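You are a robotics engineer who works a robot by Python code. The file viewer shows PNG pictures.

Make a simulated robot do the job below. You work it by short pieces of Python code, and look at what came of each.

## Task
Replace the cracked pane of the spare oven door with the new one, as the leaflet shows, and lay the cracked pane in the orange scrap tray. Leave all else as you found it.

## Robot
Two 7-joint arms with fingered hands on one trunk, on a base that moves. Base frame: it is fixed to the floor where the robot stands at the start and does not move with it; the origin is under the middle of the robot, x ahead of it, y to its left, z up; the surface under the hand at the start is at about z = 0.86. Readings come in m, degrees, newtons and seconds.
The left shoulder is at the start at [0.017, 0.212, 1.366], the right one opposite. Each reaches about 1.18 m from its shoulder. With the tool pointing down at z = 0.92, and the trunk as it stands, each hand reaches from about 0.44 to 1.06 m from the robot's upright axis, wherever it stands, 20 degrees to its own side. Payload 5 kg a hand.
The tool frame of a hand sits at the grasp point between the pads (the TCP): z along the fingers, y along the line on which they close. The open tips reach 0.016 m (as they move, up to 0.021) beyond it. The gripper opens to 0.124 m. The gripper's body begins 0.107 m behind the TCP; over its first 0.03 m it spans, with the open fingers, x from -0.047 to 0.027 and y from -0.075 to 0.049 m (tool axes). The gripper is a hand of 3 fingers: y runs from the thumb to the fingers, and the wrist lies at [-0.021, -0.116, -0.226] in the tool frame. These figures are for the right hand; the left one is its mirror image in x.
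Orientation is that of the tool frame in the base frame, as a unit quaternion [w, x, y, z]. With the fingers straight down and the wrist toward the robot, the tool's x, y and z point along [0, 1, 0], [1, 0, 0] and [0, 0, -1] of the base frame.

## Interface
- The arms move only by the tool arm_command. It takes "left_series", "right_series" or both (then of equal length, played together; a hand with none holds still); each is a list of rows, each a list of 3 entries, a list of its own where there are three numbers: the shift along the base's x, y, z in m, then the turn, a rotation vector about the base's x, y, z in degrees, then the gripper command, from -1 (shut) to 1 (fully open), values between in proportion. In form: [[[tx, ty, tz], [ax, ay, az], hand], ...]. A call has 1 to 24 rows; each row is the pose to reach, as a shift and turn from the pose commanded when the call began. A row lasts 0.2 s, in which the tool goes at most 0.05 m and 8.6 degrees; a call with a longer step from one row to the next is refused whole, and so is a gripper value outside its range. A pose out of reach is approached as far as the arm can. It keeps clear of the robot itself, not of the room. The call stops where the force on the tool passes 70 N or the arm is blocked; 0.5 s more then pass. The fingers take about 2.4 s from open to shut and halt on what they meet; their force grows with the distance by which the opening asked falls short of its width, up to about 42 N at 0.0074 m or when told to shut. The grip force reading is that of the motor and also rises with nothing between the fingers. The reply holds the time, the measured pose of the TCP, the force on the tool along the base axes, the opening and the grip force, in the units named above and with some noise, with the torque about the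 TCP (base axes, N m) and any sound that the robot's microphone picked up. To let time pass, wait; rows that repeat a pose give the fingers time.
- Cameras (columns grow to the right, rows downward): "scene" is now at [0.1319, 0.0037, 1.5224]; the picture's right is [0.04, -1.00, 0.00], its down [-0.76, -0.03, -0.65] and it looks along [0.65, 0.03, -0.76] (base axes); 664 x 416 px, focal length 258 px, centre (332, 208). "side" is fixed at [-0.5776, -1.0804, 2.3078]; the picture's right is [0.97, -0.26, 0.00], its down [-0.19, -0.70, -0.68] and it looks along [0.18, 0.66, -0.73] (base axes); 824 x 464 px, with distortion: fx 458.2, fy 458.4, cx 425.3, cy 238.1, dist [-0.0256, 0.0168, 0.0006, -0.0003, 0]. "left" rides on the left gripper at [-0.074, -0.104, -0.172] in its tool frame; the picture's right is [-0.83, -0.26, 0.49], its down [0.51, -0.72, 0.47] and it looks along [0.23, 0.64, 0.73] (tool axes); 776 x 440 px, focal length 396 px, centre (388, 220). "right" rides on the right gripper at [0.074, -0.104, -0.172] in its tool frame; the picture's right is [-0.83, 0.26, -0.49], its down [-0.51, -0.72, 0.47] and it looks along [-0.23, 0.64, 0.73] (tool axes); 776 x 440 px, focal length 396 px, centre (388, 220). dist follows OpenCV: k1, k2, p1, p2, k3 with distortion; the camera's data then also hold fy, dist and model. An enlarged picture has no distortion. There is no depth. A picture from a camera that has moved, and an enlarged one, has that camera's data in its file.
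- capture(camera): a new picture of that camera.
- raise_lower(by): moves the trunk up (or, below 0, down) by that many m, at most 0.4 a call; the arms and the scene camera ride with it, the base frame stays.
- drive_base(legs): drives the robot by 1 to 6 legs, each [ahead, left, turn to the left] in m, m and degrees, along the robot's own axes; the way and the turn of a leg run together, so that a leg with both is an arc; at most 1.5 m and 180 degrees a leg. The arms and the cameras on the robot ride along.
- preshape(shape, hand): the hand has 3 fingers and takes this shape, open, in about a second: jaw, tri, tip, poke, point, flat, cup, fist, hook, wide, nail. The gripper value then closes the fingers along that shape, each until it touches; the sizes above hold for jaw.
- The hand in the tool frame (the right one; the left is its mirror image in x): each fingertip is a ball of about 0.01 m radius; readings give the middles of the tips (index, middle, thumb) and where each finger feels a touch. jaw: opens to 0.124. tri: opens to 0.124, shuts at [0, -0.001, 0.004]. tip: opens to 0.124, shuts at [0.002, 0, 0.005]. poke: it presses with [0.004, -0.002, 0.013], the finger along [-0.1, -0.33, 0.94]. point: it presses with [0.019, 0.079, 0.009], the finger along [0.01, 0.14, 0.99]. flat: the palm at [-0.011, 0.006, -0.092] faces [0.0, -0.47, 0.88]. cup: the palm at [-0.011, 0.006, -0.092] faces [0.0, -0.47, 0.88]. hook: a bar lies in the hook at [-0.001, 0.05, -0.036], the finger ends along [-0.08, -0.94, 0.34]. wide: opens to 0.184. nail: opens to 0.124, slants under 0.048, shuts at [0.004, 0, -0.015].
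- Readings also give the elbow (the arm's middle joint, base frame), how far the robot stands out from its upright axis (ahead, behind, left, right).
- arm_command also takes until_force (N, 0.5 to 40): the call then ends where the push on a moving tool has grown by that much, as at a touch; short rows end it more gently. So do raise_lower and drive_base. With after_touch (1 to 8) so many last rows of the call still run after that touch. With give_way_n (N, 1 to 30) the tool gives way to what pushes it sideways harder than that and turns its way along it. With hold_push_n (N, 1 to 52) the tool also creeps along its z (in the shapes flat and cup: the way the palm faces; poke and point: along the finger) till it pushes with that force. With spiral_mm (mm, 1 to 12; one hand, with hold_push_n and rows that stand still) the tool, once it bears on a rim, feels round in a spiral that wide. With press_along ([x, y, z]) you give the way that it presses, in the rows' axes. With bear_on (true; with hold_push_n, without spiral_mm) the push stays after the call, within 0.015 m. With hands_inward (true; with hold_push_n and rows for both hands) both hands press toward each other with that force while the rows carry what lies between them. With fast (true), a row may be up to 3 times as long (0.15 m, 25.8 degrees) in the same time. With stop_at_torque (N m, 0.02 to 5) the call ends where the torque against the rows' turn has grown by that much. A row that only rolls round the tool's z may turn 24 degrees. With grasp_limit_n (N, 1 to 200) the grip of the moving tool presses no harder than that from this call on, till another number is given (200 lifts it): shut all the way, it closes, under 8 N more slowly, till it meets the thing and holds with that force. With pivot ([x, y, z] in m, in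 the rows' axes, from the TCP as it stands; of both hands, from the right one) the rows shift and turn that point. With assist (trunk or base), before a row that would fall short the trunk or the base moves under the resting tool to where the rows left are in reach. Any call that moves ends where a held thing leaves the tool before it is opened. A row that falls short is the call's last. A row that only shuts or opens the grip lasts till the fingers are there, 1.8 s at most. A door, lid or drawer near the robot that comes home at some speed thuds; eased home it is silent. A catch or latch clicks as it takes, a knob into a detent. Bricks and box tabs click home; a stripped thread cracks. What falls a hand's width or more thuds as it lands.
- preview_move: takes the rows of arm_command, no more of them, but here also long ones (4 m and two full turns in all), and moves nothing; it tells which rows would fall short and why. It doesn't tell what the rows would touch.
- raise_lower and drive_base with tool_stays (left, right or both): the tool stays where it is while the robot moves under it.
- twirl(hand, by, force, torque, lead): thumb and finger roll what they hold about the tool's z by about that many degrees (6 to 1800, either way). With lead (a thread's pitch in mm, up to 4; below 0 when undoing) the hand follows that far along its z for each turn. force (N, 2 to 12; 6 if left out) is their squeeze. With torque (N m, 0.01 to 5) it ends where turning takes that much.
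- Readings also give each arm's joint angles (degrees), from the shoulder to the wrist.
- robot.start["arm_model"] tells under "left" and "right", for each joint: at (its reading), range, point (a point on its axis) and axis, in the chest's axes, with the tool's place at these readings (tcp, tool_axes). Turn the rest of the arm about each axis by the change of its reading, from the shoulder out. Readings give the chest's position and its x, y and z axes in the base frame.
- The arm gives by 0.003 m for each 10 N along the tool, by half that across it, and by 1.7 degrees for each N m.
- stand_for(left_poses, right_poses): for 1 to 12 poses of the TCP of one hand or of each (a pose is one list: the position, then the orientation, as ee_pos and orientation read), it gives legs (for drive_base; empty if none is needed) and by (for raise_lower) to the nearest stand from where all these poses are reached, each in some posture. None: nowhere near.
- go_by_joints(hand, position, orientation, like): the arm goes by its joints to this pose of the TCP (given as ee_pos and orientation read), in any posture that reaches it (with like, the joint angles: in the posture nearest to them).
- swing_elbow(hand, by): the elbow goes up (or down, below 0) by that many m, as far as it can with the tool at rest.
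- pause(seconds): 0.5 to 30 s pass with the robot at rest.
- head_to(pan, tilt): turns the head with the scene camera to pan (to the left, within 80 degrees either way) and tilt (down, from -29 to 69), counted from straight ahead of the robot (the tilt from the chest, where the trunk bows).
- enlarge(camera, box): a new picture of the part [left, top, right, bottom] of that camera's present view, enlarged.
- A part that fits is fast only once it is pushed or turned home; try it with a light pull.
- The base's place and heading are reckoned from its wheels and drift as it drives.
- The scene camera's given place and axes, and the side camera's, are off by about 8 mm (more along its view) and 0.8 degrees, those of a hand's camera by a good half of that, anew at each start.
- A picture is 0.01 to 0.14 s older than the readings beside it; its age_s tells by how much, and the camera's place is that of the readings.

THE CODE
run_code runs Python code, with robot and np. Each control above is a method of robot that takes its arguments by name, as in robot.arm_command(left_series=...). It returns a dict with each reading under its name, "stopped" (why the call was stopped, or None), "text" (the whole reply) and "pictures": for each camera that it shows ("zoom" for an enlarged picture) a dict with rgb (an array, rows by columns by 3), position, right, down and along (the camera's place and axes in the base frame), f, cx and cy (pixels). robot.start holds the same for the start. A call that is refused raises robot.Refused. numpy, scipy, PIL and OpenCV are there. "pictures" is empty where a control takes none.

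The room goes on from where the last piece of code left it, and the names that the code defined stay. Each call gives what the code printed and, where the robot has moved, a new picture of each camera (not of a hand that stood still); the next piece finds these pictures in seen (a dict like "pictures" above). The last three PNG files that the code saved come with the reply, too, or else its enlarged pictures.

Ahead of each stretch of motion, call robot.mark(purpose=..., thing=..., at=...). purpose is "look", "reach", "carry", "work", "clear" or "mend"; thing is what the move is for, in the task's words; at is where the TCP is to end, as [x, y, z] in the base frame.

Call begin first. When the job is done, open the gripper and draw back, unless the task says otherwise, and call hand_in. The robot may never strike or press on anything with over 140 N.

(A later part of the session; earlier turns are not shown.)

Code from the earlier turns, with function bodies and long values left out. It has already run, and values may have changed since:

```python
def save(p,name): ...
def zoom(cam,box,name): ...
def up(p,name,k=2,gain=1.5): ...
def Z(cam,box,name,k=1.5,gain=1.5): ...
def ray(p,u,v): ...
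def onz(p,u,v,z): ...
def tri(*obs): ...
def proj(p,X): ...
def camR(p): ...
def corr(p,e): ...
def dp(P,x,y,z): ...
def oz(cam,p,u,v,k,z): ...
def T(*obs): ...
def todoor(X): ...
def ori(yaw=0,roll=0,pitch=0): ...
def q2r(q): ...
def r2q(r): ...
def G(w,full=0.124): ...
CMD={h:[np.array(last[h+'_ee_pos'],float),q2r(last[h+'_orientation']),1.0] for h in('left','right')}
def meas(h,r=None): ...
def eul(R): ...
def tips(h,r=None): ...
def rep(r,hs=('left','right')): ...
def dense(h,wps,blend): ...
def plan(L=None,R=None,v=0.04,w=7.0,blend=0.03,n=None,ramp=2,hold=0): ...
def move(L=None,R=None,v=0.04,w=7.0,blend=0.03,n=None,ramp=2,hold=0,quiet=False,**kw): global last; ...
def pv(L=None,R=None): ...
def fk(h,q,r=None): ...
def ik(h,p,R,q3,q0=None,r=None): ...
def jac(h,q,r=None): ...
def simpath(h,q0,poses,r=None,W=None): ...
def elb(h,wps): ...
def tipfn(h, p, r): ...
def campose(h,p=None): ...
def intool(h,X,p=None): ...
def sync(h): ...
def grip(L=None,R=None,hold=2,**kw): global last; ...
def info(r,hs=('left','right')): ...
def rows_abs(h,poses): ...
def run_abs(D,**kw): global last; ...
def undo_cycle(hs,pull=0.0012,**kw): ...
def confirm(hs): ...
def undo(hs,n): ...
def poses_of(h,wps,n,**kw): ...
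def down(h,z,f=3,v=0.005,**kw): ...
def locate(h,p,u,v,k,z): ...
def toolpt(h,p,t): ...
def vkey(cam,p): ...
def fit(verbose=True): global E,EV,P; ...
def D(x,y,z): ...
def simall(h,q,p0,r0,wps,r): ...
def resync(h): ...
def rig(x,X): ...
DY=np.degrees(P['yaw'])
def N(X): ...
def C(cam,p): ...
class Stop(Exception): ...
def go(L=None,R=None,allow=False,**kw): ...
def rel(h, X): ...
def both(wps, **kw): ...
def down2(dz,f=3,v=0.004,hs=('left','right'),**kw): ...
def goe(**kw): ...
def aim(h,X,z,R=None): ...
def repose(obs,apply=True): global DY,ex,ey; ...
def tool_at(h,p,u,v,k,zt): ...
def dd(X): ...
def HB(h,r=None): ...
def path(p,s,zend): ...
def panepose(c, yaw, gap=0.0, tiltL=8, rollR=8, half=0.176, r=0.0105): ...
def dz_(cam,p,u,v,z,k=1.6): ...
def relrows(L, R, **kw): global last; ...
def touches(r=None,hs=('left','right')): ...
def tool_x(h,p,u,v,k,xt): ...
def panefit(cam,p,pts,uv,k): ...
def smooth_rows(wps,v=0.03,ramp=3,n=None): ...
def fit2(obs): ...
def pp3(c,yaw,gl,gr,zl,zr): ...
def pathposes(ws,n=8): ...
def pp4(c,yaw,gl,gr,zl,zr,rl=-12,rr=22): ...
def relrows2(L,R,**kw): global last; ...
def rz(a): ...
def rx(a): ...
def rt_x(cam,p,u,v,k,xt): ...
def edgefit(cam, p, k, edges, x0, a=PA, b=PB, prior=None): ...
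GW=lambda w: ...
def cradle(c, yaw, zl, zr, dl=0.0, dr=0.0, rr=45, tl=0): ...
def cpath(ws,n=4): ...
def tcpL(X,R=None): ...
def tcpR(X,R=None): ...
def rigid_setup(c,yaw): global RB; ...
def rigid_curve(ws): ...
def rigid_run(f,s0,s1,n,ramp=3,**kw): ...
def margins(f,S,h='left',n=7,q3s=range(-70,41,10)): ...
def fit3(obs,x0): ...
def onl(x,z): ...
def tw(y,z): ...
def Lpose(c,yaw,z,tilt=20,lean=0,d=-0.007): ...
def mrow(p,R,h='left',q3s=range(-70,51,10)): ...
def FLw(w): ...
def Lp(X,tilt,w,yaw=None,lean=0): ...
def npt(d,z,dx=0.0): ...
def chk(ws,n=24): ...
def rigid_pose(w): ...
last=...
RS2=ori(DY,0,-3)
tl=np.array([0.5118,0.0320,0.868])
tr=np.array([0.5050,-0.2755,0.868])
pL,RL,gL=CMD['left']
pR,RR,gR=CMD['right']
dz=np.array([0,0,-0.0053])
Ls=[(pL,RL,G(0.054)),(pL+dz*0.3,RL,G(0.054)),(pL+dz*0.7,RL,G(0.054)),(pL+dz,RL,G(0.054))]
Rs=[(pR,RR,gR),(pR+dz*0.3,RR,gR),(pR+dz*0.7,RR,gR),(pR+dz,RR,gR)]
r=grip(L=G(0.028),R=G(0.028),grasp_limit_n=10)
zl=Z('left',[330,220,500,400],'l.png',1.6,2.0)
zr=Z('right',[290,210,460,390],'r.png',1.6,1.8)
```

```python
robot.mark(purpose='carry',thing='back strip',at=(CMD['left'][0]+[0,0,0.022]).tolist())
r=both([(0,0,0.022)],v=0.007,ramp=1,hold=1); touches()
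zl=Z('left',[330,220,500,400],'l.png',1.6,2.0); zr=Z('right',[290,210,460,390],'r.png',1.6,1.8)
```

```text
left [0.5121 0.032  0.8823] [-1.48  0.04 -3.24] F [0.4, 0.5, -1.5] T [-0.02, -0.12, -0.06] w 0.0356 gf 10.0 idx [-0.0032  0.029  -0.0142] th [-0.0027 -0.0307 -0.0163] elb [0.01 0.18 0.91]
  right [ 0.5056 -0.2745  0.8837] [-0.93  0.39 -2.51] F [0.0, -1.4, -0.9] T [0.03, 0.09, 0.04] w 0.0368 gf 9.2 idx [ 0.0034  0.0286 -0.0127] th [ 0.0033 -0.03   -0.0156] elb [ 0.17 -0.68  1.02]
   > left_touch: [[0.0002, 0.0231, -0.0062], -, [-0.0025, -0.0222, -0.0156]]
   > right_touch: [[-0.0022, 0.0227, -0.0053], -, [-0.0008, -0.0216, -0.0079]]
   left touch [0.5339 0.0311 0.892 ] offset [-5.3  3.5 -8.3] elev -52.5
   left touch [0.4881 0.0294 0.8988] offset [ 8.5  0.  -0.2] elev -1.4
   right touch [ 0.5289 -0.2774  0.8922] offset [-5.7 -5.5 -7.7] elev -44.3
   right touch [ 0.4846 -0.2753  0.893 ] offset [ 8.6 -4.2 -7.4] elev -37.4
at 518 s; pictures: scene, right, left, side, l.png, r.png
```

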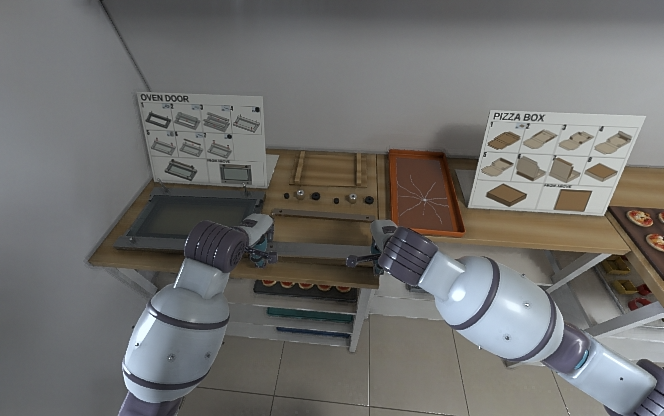

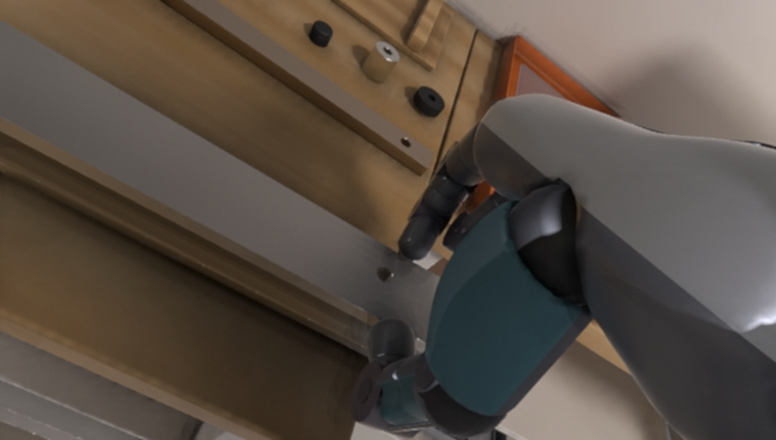

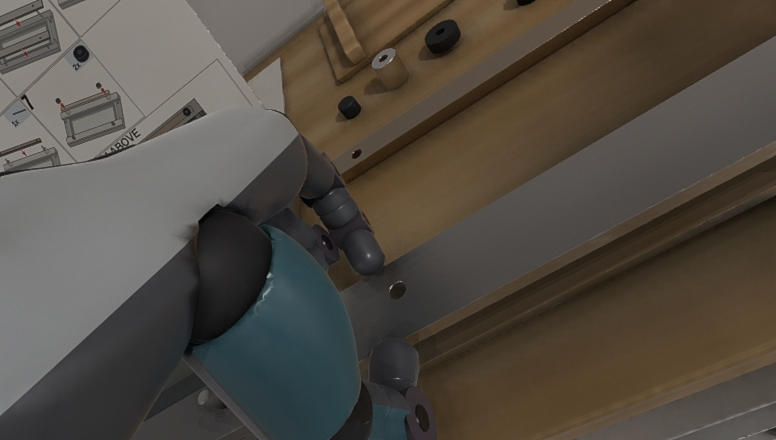

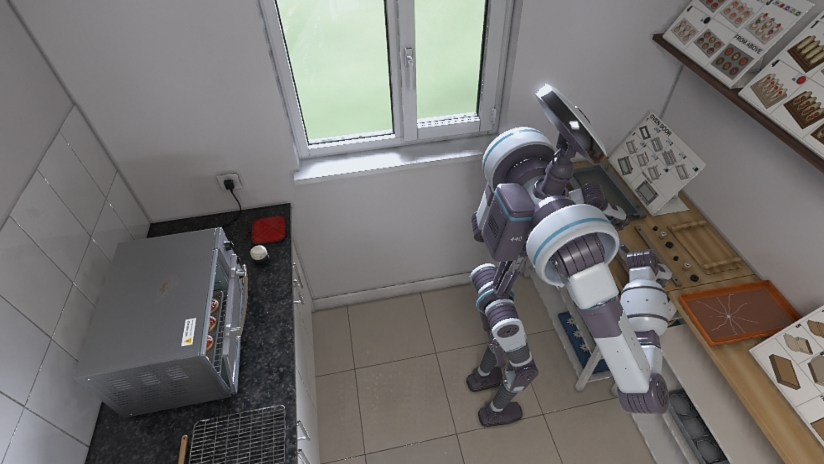

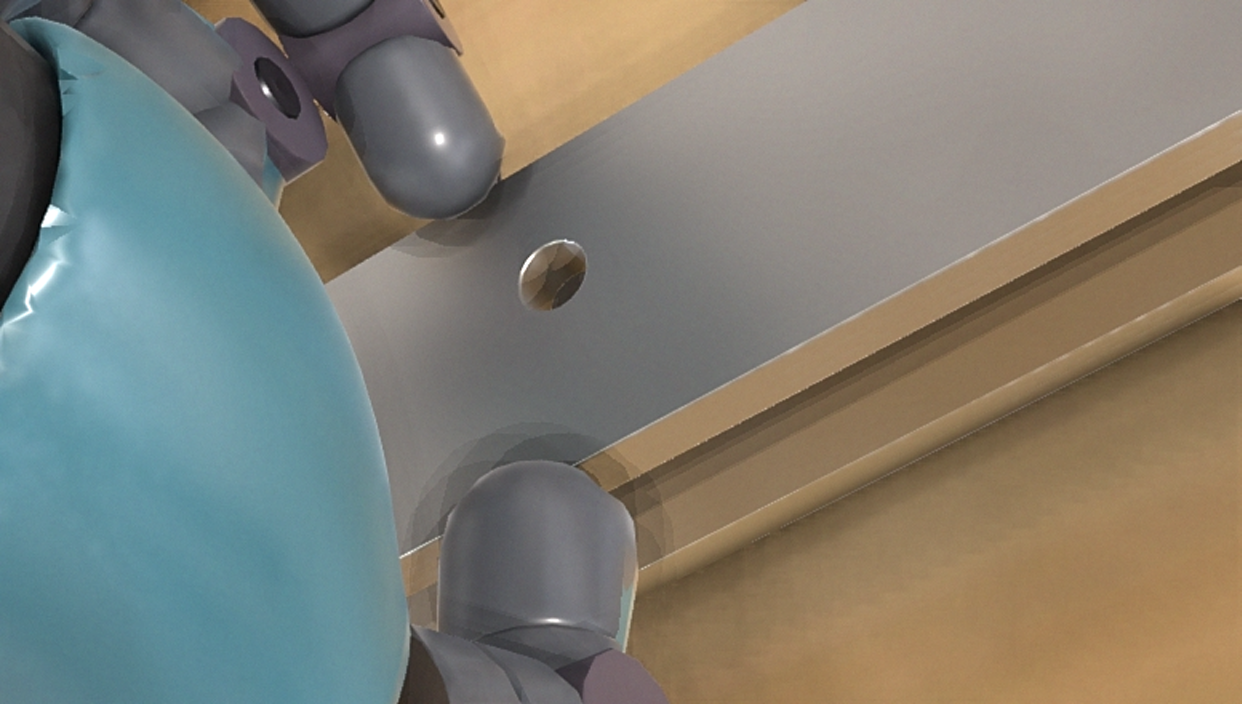

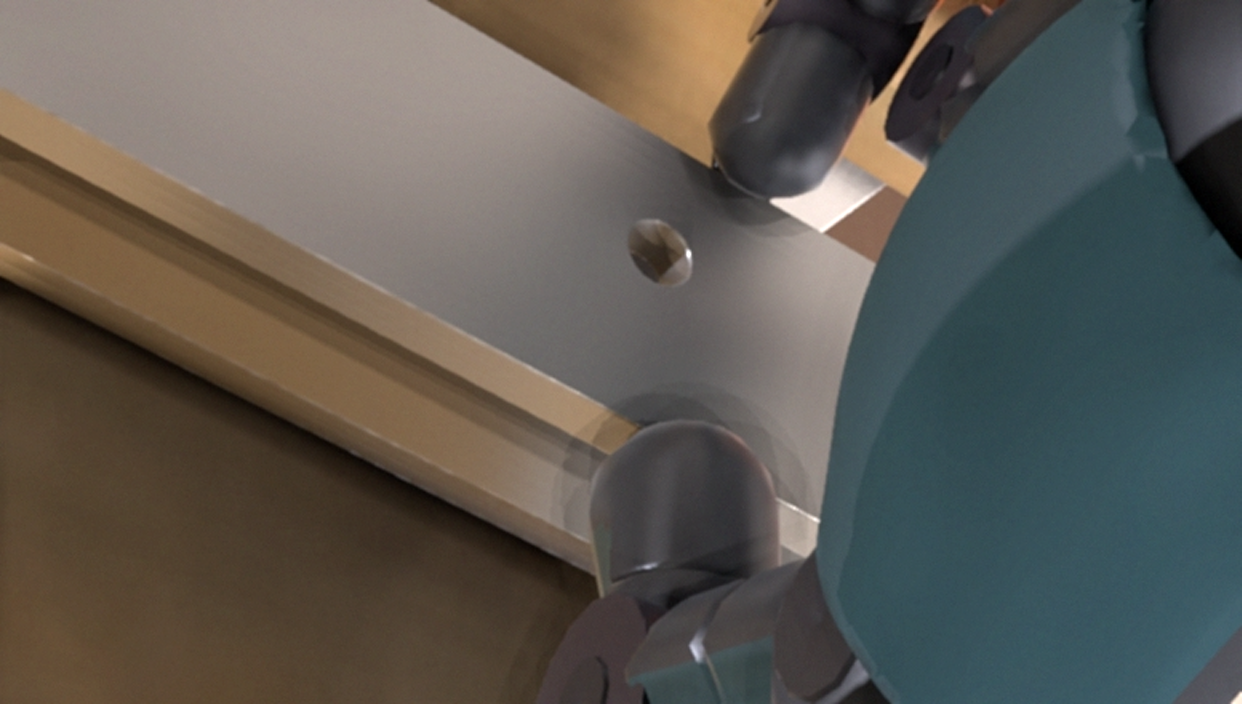

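```python
pL,RL,gL=CMD['left']; pR,RR,gR=CMD['right']
RS4=ori(DY,0,-9)
sh=D(0.096-0.028,-0.001,0.952)-(pL+pR)/2; sh[2]=0.952-pL[2]; print(sh,pL,pR)
Lw=[(pL+[0.01,0.01,0.045],RL,gL),(pL+sh*[0.55,0.5,1],ori(DY,0,-6),gL),(pL+sh,RS4,gL)]
Rw=[(pR+[0.01,0.01,0.045],RR,gR),(pR+sh*[0.55,0.5,1],ori(DY,0,-6),gR),(pR+sh,RS4,gR)]
elb('left',Lw); elb('right',Rw); pv(L=Lw,R=Rw)
```

```text
[0.1806 0.4043 0.0673] [0.5118 0.032  0.8847] [ 0.505  -0.2755  0.8847]
   left [  6.  19.  -6. 131.  10. -85.  16.] elbow [0.02  0.183 0.915] wrist [0.39  0.061 1.126]
   left [  8.  20.  -5. 132.  11. -88.  16.] elbow [0.037 0.187 0.917] wrist [0.395 0.066 1.149]
   left [ 10.  25.   4. 125.  22. -83.  11.] elbow [0.055 0.236 0.938] wrist [0.434 0.162 1.157]
   left [ 13.  30.  10. 116.  31. -78.   4.] elbow [0.078 0.277 0.963] wrist [0.473 0.258 1.164]
   left [ 17.  35.  14. 103.  39. -72.  -5.] elbow [0.102 0.311 0.99 ] wrist [0.508 0.359 1.16 ]
   left [ 24.  39.  15.  88.  46. -67. -15.] elbow [0.138 0.339 1.024] wrist [0.543 0.461 1.157]
   right [ 32.  39. -52. 130.   8. -90.  62.] elbow [ 0.185 -0.671  1.019] wrist [ 0.382 -0.289  1.126]
   right [ 34.  38. -51. 131.   9. -92.  61.] elbow [ 0.2   -0.665  1.021] wrist [ 0.387 -0.284  1.149]
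   right [ 41.  25. -56. 122.   5. -97.  60.] elbow [ 0.263 -0.569  0.999] wrist [ 0.426 -0.188  1.157]
   right [ 46.  13. -59. 111.   1. -97.  61.] elbow [ 0.312 -0.475  1.003] wrist [ 0.465 -0.092  1.164]
   right [ 51.   2. -62.  97.  -2. -94.  62.] elbow [ 0.343 -0.381  1.021] wrist [0.5   0.009 1.16 ]
   right [ 56.  -9. -63.  79.  -4. -88.  65.] elbow [ 0.361 -0.285  1.058] wrist [0.536 0.11  1.157]
every row is in reach
left fingertips at the last pose, as now bent (base frame): [[0.718, 0.431, 0.971], [0.678, 0.449, 1.022], [0.659, 0.434, 0.964]]
right fingertips at the last pose, as now bent (base frame): [[0.712, 0.133, 0.97], [0.671, 0.118, 1.021], [0.653, 0.133, 0.964]]
at 518 s; pictures: scene, side
```

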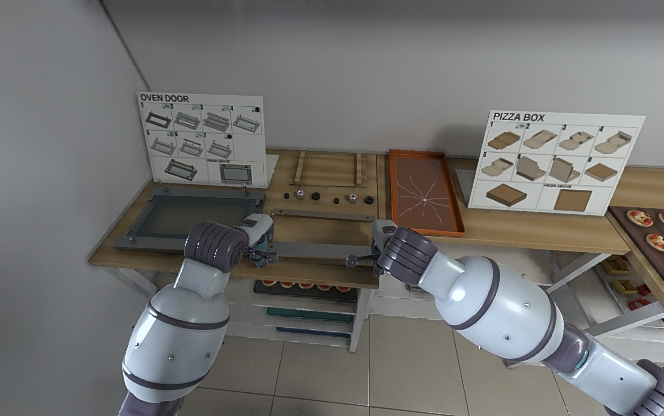

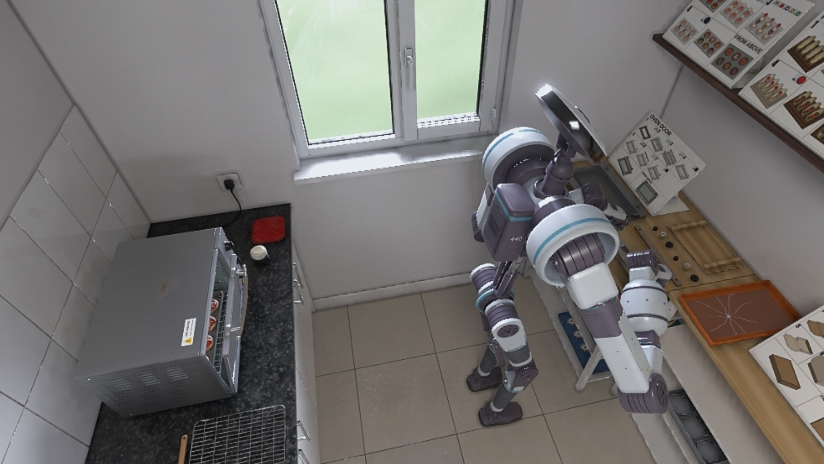

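```python
sh=D(0.096-0.044,-0.001,0.952)-(pL+pR)/2; sh[2]=0.950-pL[2]
Lw=[(pL+[0.01,0.01,0.045],RL,gL),(pL+sh*[0.55,0.5,1],ori(DY,0,-6),gL),(pL+sh,RS4,gL)]
Rw=[(pR+[0.01,0.01,0.045],RR,gR),(pR+sh*[0.55,0.5,1],ori(DY,0,-6),gR),(pR+sh,RS4,gR)]
robot.mark(purpose='carry',thing='back strip',at=Lw[-1][0].tolist())
r=go(L=Lw,R=Rw,v=0.026,ramp=3,blend=0.03); touches(); print(last['stands out'])
zl=Z('left',[330,200,500,380],'l.png',1.6,2.0); zr=Z('right',[290,190,460,370],'r.png',1.6,1.8)
```

```text
left [0.6775 0.4383 0.9498] [-1.34  0.03 -9.07] F [-0.5, 0.4, -0.9] T [-0.01, -0.08, -0.1] w 0.0357 gf 9.9 idx [-0.0032  0.029  -0.0142] th [-0.0027 -0.0307 -0.0163] elb [0.13 0.34 1.02]
  right [0.6695 0.1297 0.9501] [-1.29  0.15 -8.68] F [0.1, -1.4, -0.6] T [0.04, 0.12, -0.01] w 0.0362 gf 10.1 idx [ 0.0033  0.0277 -0.014 ] th [ 0.0025 -0.0313 -0.0159] elb [ 0.41 -0.32  1.11]
   > left_touch: [[0.0014, 0.0203, -0.0058], -, [-0.0028, -0.0237, -0.0151]]
   > right_touch: [[-0.0021, 0.0229, -0.0049], -, [-0.0016, -0.0226, -0.0076]]
   left touch [0.6949 0.438  0.9598] offset [-7.2  4.7 -9.7] elev -48.4
   left touch [0.6499 0.4348 0.9621] offset [ 7.1 -0.3 -0.1] elev -0.7
   right touch [0.6915 0.1278 0.9579] offset [-3.5 -5.3 -9.7] elev -56.9
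   right touch [0.6462 0.1295 0.9537] offset [ 9.8 -4.3 -6.9] elev -32.8
[0.745, 0.26, 0.706, 0.283]
at 522 s; pictures: scene, right, left, side, l.png, r.png
```

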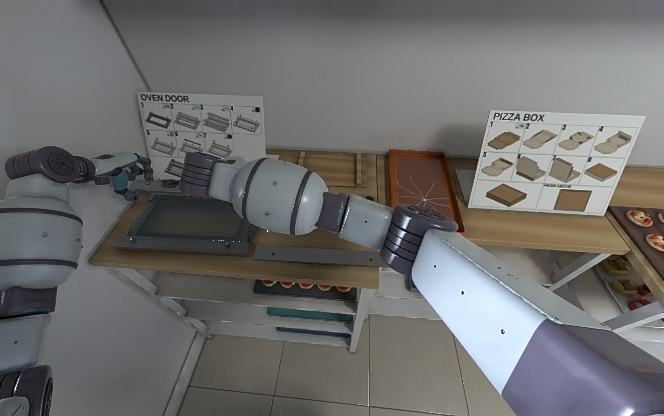

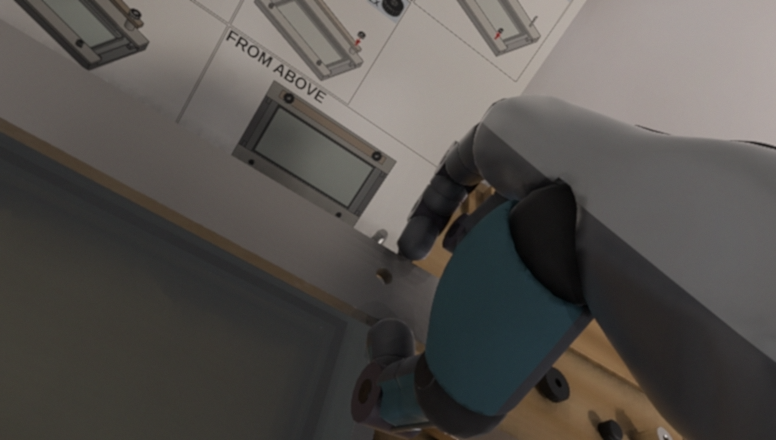

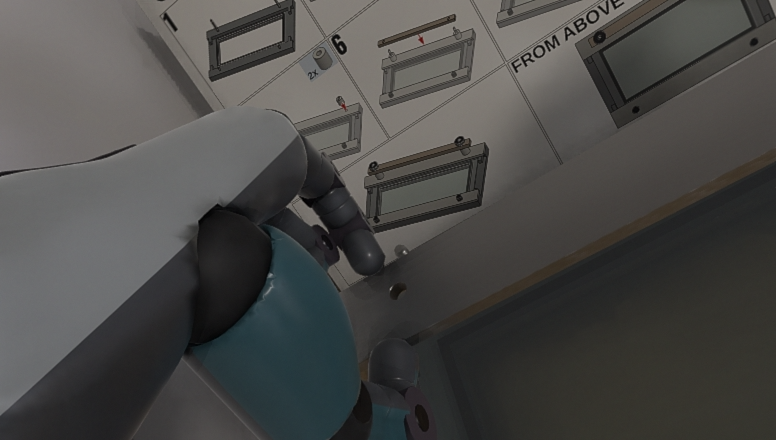

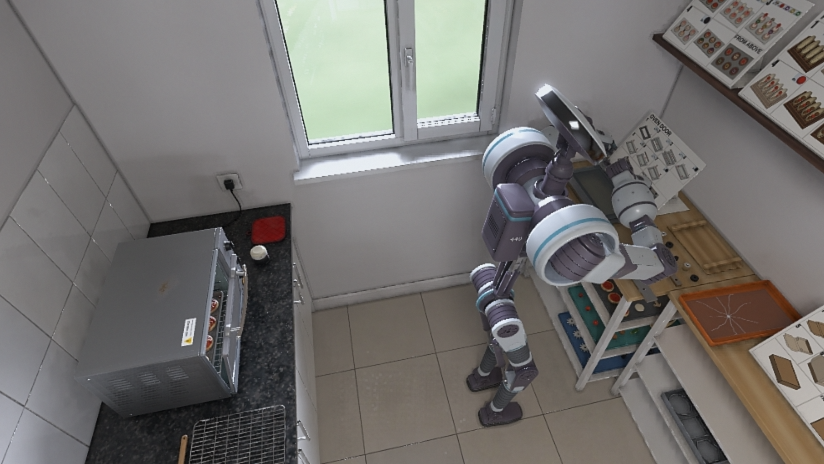

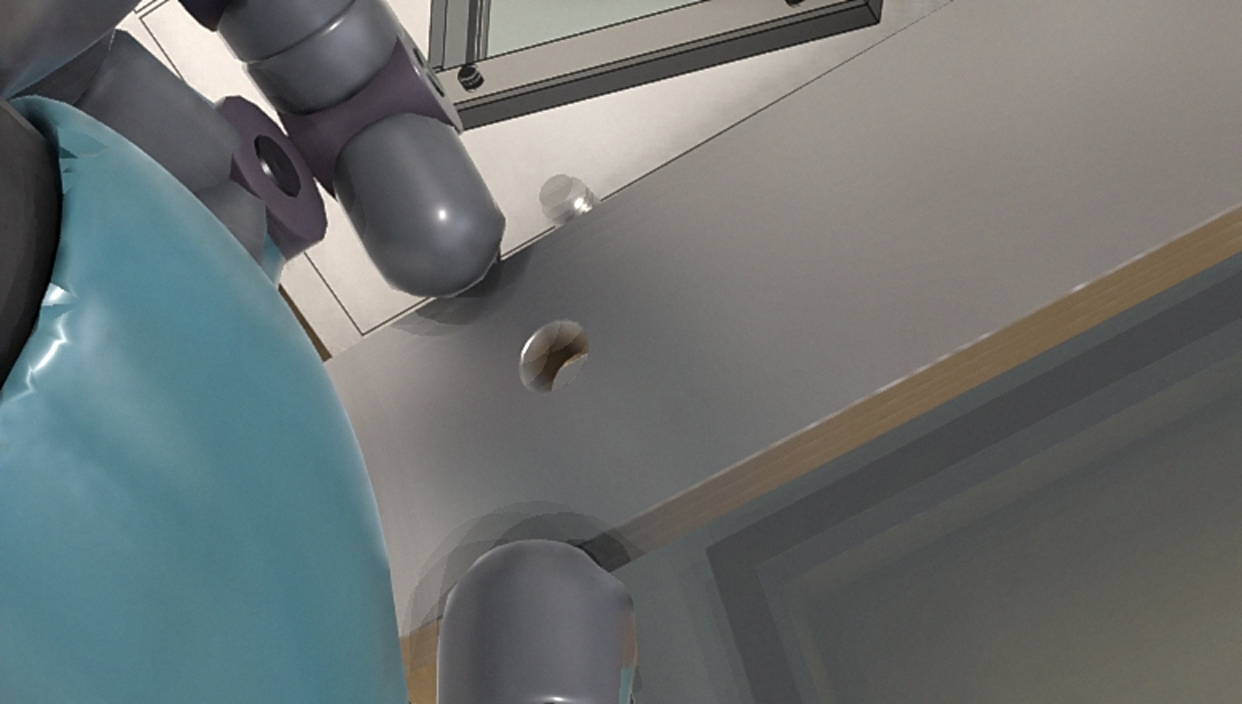

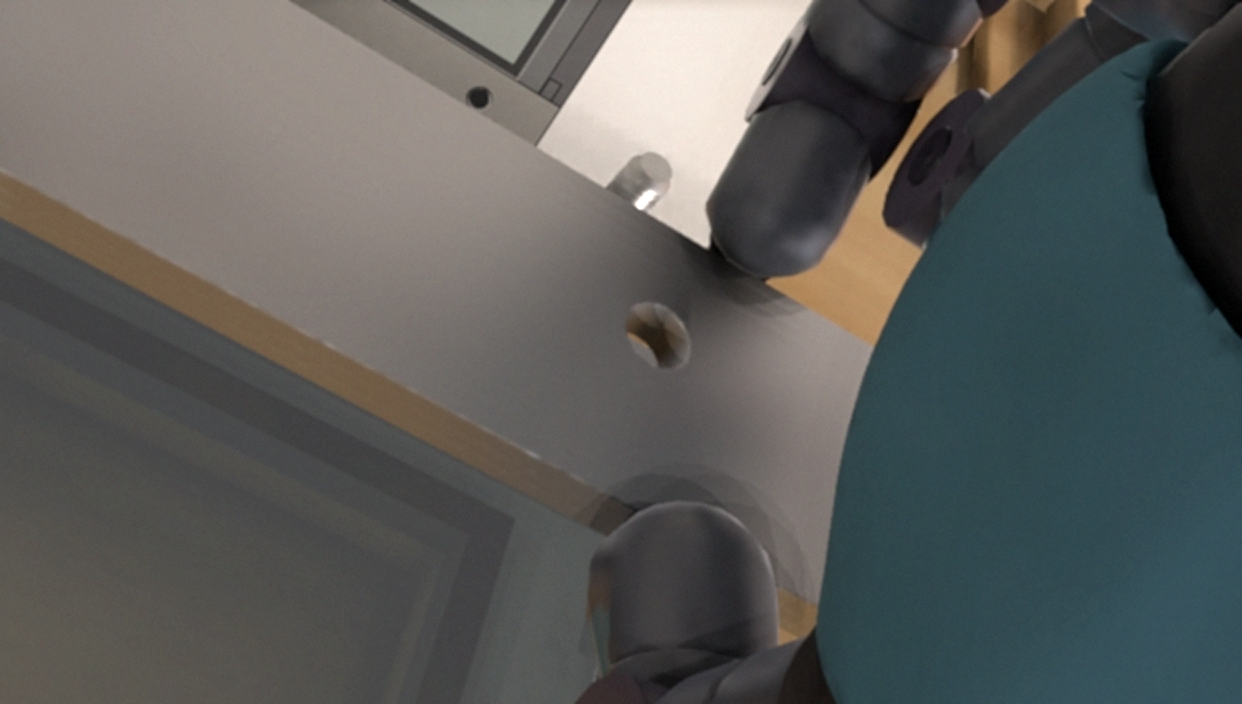

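```python
sL=oz('left',zl,560,193,1.6,0.942); sR=oz('right',zr,652,171,1.6,0.942); print('studs',sL,sR,dd(sL),dd(sR),np.linalg.norm(sL-sR))
for zt in (-0.007,-0.009,-0.011,-0.013):
    a=tool_at('left',zl,554,356,1.6,zt); b=tool_at('right',zr,658,335,1.6,zt)
    pl,Rl=campose('left',zl); pr,Rr=campose('right',zr); A=pl+Rl.apply(a); B=pr+Rr.apply(b)
    print(zt,a,b,A.round(4),B.round(4),'d',np.linalg.norm(A-B).round(4),'to stud',(sL-A).round(4),(sR-B).round(4))
```

```text
studs [0.7226 0.4236 0.942 ] [0.7177 0.1424 0.942 ] [0.0988 0.1407] [ 0.0995 -0.1405] 0.28124268879386005
-0.007 [-0.0123  0.0058 -0.007 ] [ 0.0124  0.0048 -0.007 ] [0.6819 0.4259 0.9576] [0.6734 0.142  0.9578] d 0.284 to stud [ 0.0407 -0.0023 -0.0156] [ 0.0443  0.0004 -0.0158]
-0.009 [-0.0131  0.0046 -0.009 ] [ 0.0131  0.0035 -0.009 ] [0.6803 0.4251 0.9594] [0.6719 0.1427 0.9595] d 0.2825 to stud [ 0.0423 -0.0015 -0.0174] [ 0.0458 -0.0003 -0.0175]
-0.011 [-0.0138  0.0034 -0.011 ] [ 0.0138  0.0022 -0.011 ] [0.6788 0.4245 0.9612] [0.6703 0.1435 0.9613] d 0.2811 to stud [ 0.0438 -0.0009 -0.0192] [ 0.0474 -0.0011 -0.0193]
-0.013 [-0.0145  0.0022 -0.013 ] [ 0.0146  0.0008 -0.013 ] [0.6773 0.4238 0.963 ] [0.6686 0.1443 0.9631] d 0.2796 to stud [ 0.0453 -0.0002 -0.021 ] [ 0.0491 -0.0019 -0.0211]
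at 522 s; pictures: none, as the robot has not moved
```

```python
pL,RL,gL=CMD['left']; pR,RR,gR=CMD['right']; RS4=rz(0.7)*RL
dl=np.array([0.0436,-0.0009,0]); dr=np.array([0.0476,-0.0011,0])
robot.mark(purpose='carry',thing='back strip',at=(pL+dl-[0,0,0.010]).tolist())
r=go(L=[(pL+dl*0.9-[0,0,0.004],RS4),(pL+dl-[0,0,0.010],RS4)],R=[(pR+dr*0.9-[0,0,0.004],RS4),(pR+dr-[0,0,0.010],RS4)],v=[0.012,0.005],blend=0.005,hold=1); print(last['stands out'])
zl=Z('left',[360,255,450,325],'l.png',1.5,2.2); zr=Z('right',[335,240,425,310],'r.png',1.5,2.0)
```

```text
left [0.7204 0.4361 0.9397] [-0.76 -0.17 -9.21] F [-0.5, 1.2, -0.8] T [0.0, -0.09, -0.04] w 0.0359 gf 10.1 idx [-0.0032  0.029  -0.0142] th [-0.0027 -0.0307 -0.0163] elb [0.16 0.33 1.02]
  right [0.7165 0.1286 0.9405] [-0.46  0.12 -8.78] F [-1.0, -0.5, -0.9] T [0.0, 0.1, 0.01] w 0.0361 gf 9.9 idx [ 0.0033  0.0277 -0.014 ] th [ 0.0025 -0.0313 -0.0159] elb [ 0.44 -0.32  1.17]
   > left_touch: [[0.001, 0.0207, -0.0065], -, [-0.0033, -0.0232, -0.0154]]
   > right_touch: [[-0.0018, 0.0217, -0.0061], -, [-0.0009, -0.0222, -0.0072]]
[0.789, 0.26, 0.704, 0.283]
at 525 s; pictures: scene, right, left, side, l.png, r.png
```

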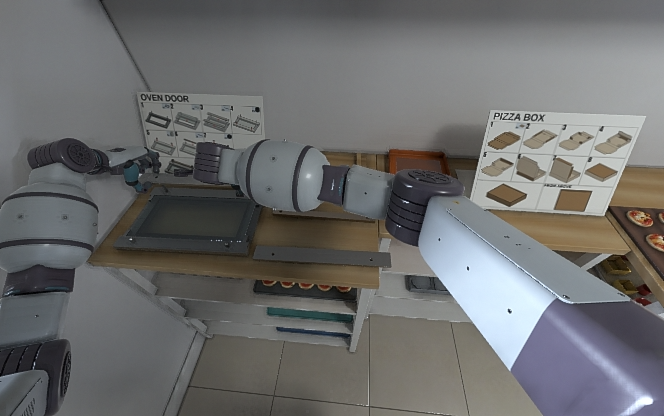

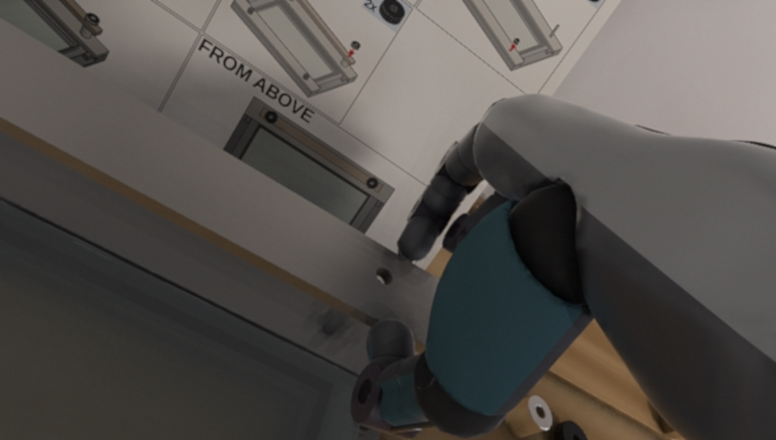

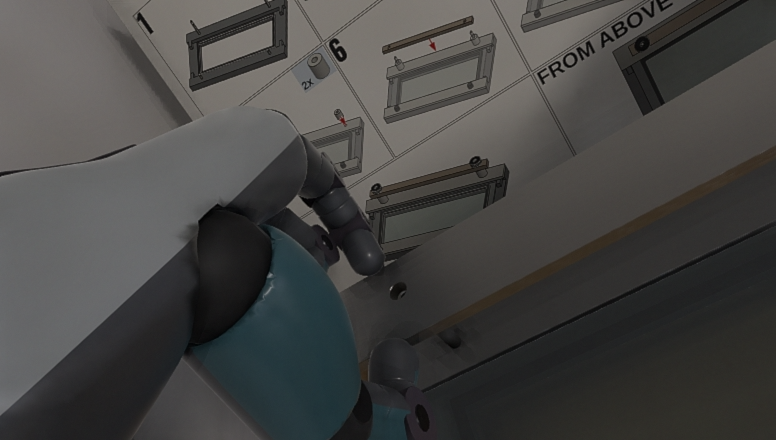

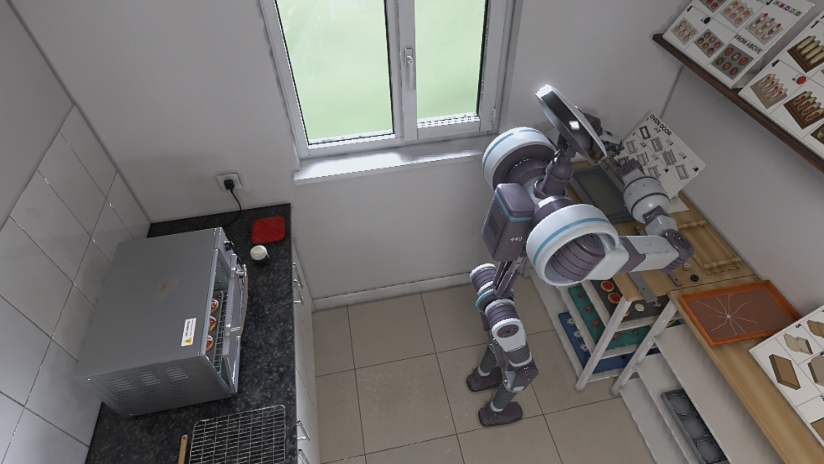

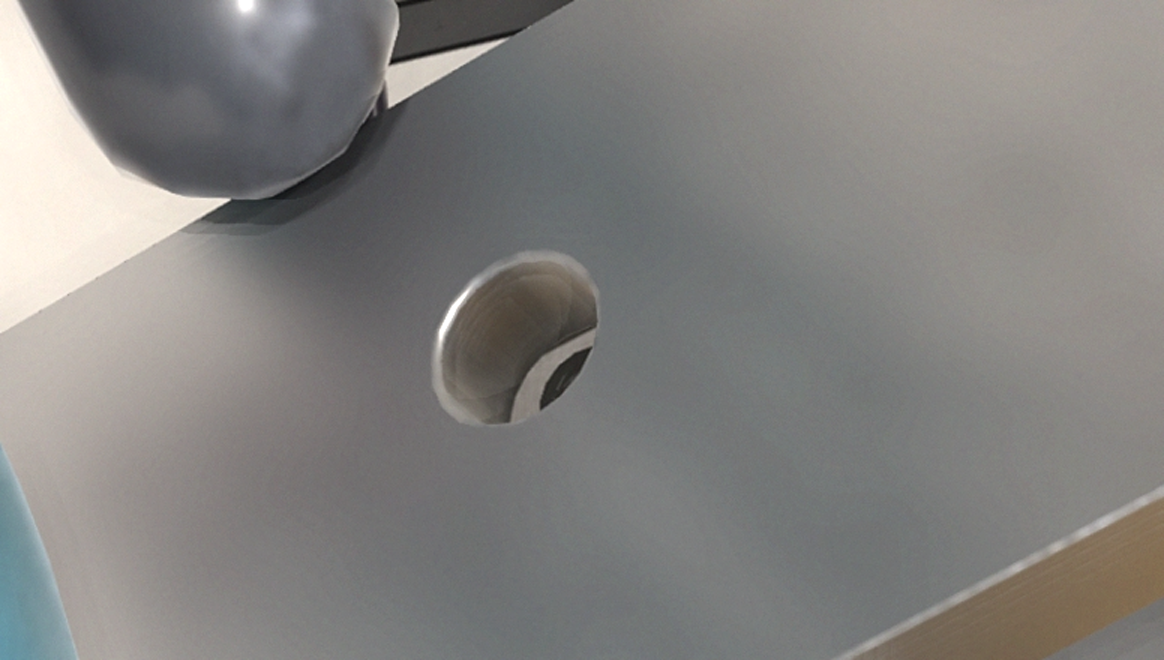

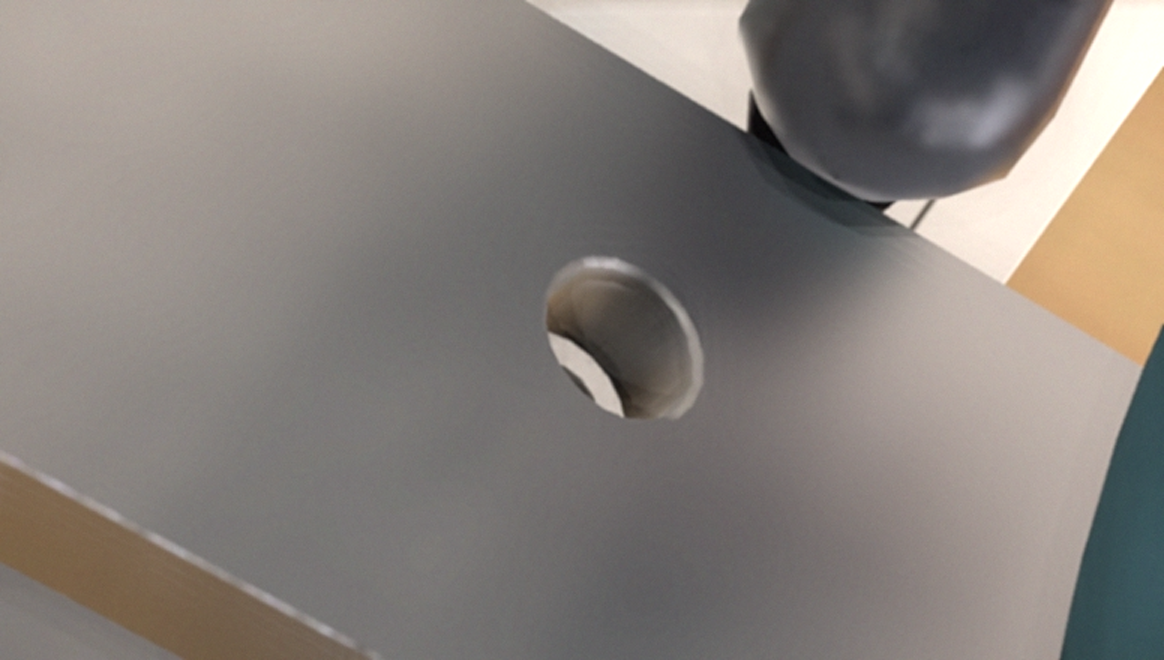

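```python
robot.mark(purpose='carry',thing='back strip',at=[CMD['left'][0][0],CMD['left'][0][1],0.882])
r=down2(0.012,f=2.0,v=0.0015); touches()
zl=Z('left',[360,255,450,325],'l.png',1.2,2.2); zr=Z('right',[335,240,425,310],'r.png',1.2,2.0)
```

```text
down: stopped in row 6 (left hand): the force on the tool changed by as much as w
  left [0.7215 0.4364 0.935 ] [-0.86 -0.11 -9.13] F [1.0, 0.4, -1.1] T [0.02, -0.11, -0.04] w 0.0359 gf 9.5 idx [-0.0032  0.029  -0.0142] th [-0.0027 -0.0307 -0.0163] elb [0.16 0.33 1.02]
  right [0.7163 0.1291 0.9338] [-0.37  0.05 -8.75] F [-0.2, 0.2, -0.5] T [0.0, 0.08, -0.02] w 0.0361 gf 10.0 idx [ 0.0033  0.0277 -0.014 ] th [ 0.0025 -0.0313 -0.0159] elb [ 0.44 -0.32  1.17]
   > left_touch: [[0.0014, 0.0226, -0.0065], -, [-0.0024, -0.022, -0.015]]
   > right_touch: [[-0.0018, 0.0213, -0.005], -, [-0.0007, -0.0233, -0.0062]]
   left touch [0.741  0.4372 0.9452] offset [-5.   4.6 -8.6] elev -51.5
   left touch [0.6956 0.4341 0.9466] offset [8.8 0.2 0.1] elev 0.5
   right touch [0.7379 0.1266 0.943 ] offset [-5.  -5.1 -9.9] elev -54.3
   right touch [0.6936 0.1281 0.9374] offset [ 9.4 -3.3 -8.4] elev -40.2
at 526 s; pictures: scene, right, left, side, l.png, r.png
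```

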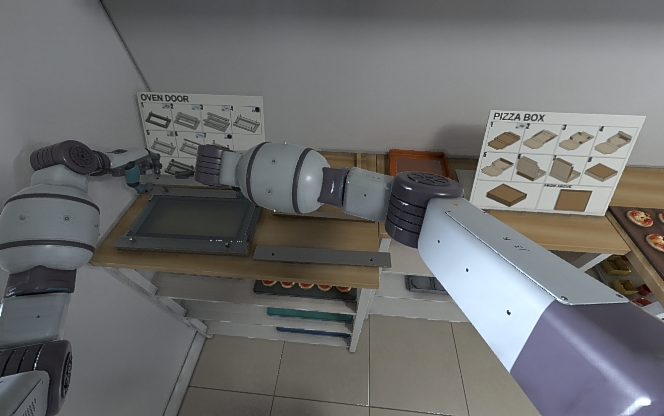

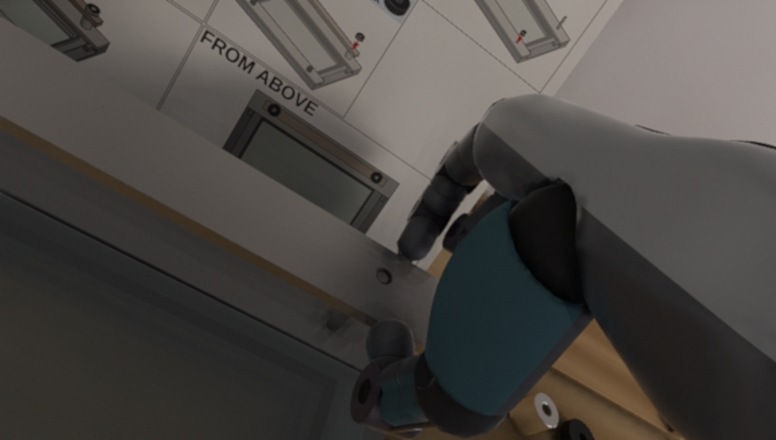

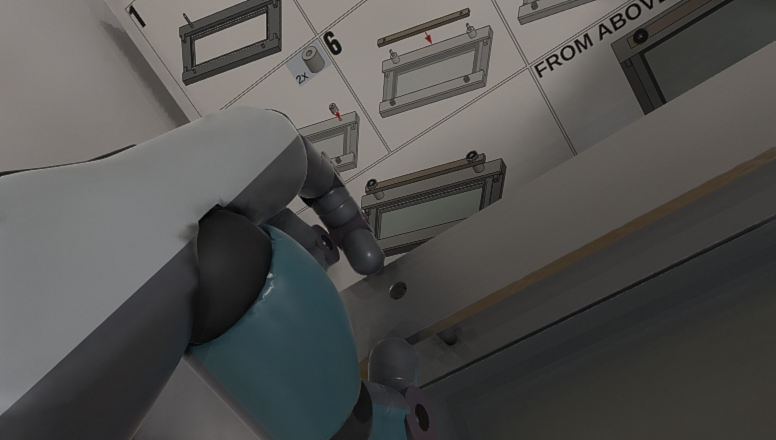

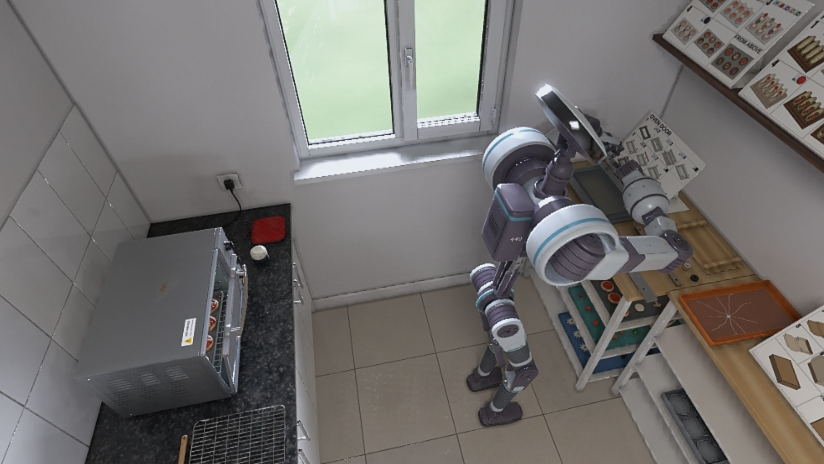

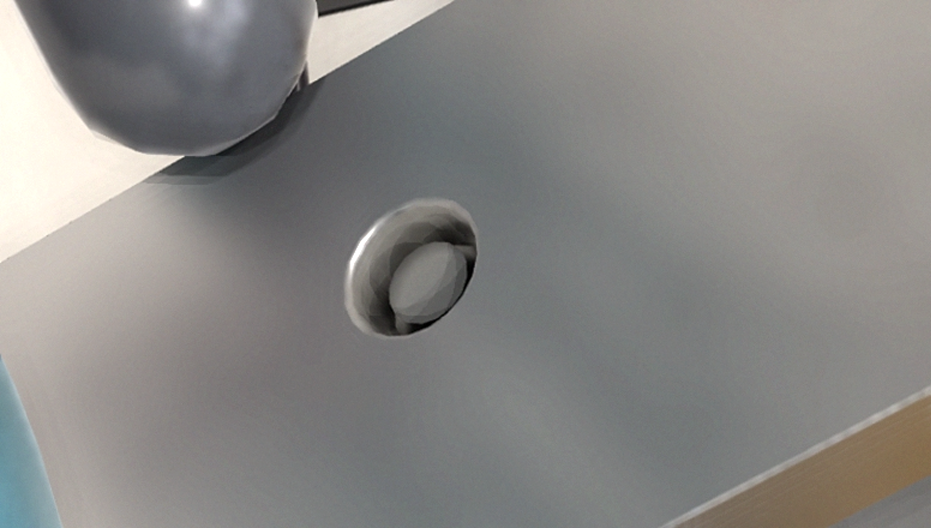

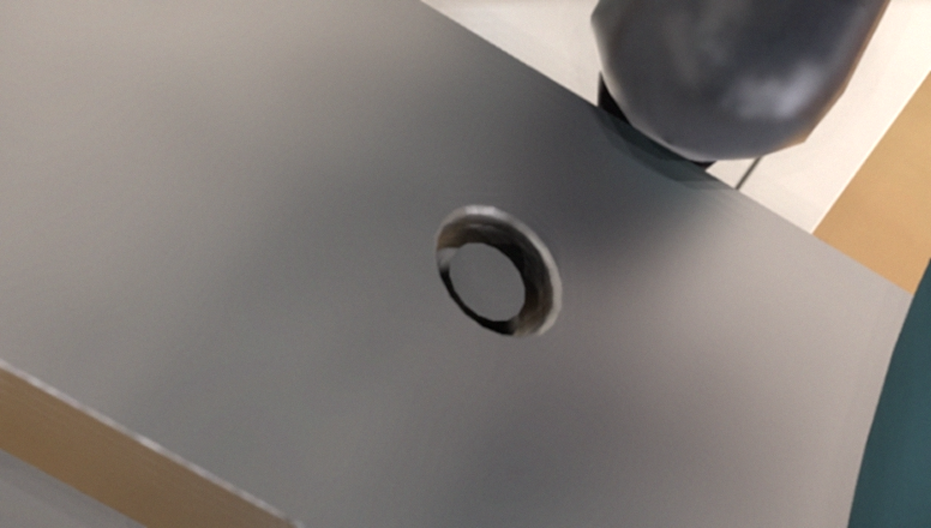

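```python
r=down2(0.056,f=3.5,v=0.004); touches()
zl=Z('left',[330,200,560,400],'l.png',1.5,2.2); zr=Z('right',[230,190,460,390],'r.png',1.5,2.0)
```

```text
down: stopped in row 3 (right hand): the force on the tool changed by as much as 
  left [0.7206 0.4363 0.9282] [-0.8  -0.05 -9.19] F [-1.2, -0.9, -0.3] T [-0.01, -0.12, -0.07] w 0.0359 gf 9.9 idx [-0.0032  0.029  -0.0142] th [-0.0027 -0.0307 -0.0163] elb [0.16 0.33 1.02]
  right [0.7163 0.1292 0.9279] [-0.48  0.11 -8.75] F [0.4, 0.5, -0.6] T [0.01, 0.12, 0.01] w 0.036 gf 10.3 idx [ 0.0033  0.0277 -0.014 ] th [ 0.0025 -0.0313 -0.0159] elb [ 0.44 -0.31  1.16]
   > left_touch: [[-0.0001, 0.0219, -0.0064], -, [-0.0028, -0.0219, -0.0147]]
   > right_touch: [[-0.0022, 0.0219, -0.0051], -, [-0.0008, -0.0232, -0.0062]]
   left touch [0.7416 0.4356 0.9389] offset [-5.7  3.2 -8.8] elev -53.4
   left touch [0.697  0.4336 0.9403] offset [ 8.9 -0.2 -0.2] elev -1.3
   right touch [0.737  0.126  0.9378] offset [-4.4 -5.5 -9.7] elev -54.0
   right touch [0.6923 0.1278 0.932 ] offset [ 9.5 -3.4 -8.4] elev -39.8
at 527 s; pictures: scene, right, left, side, l.png, r.png
```

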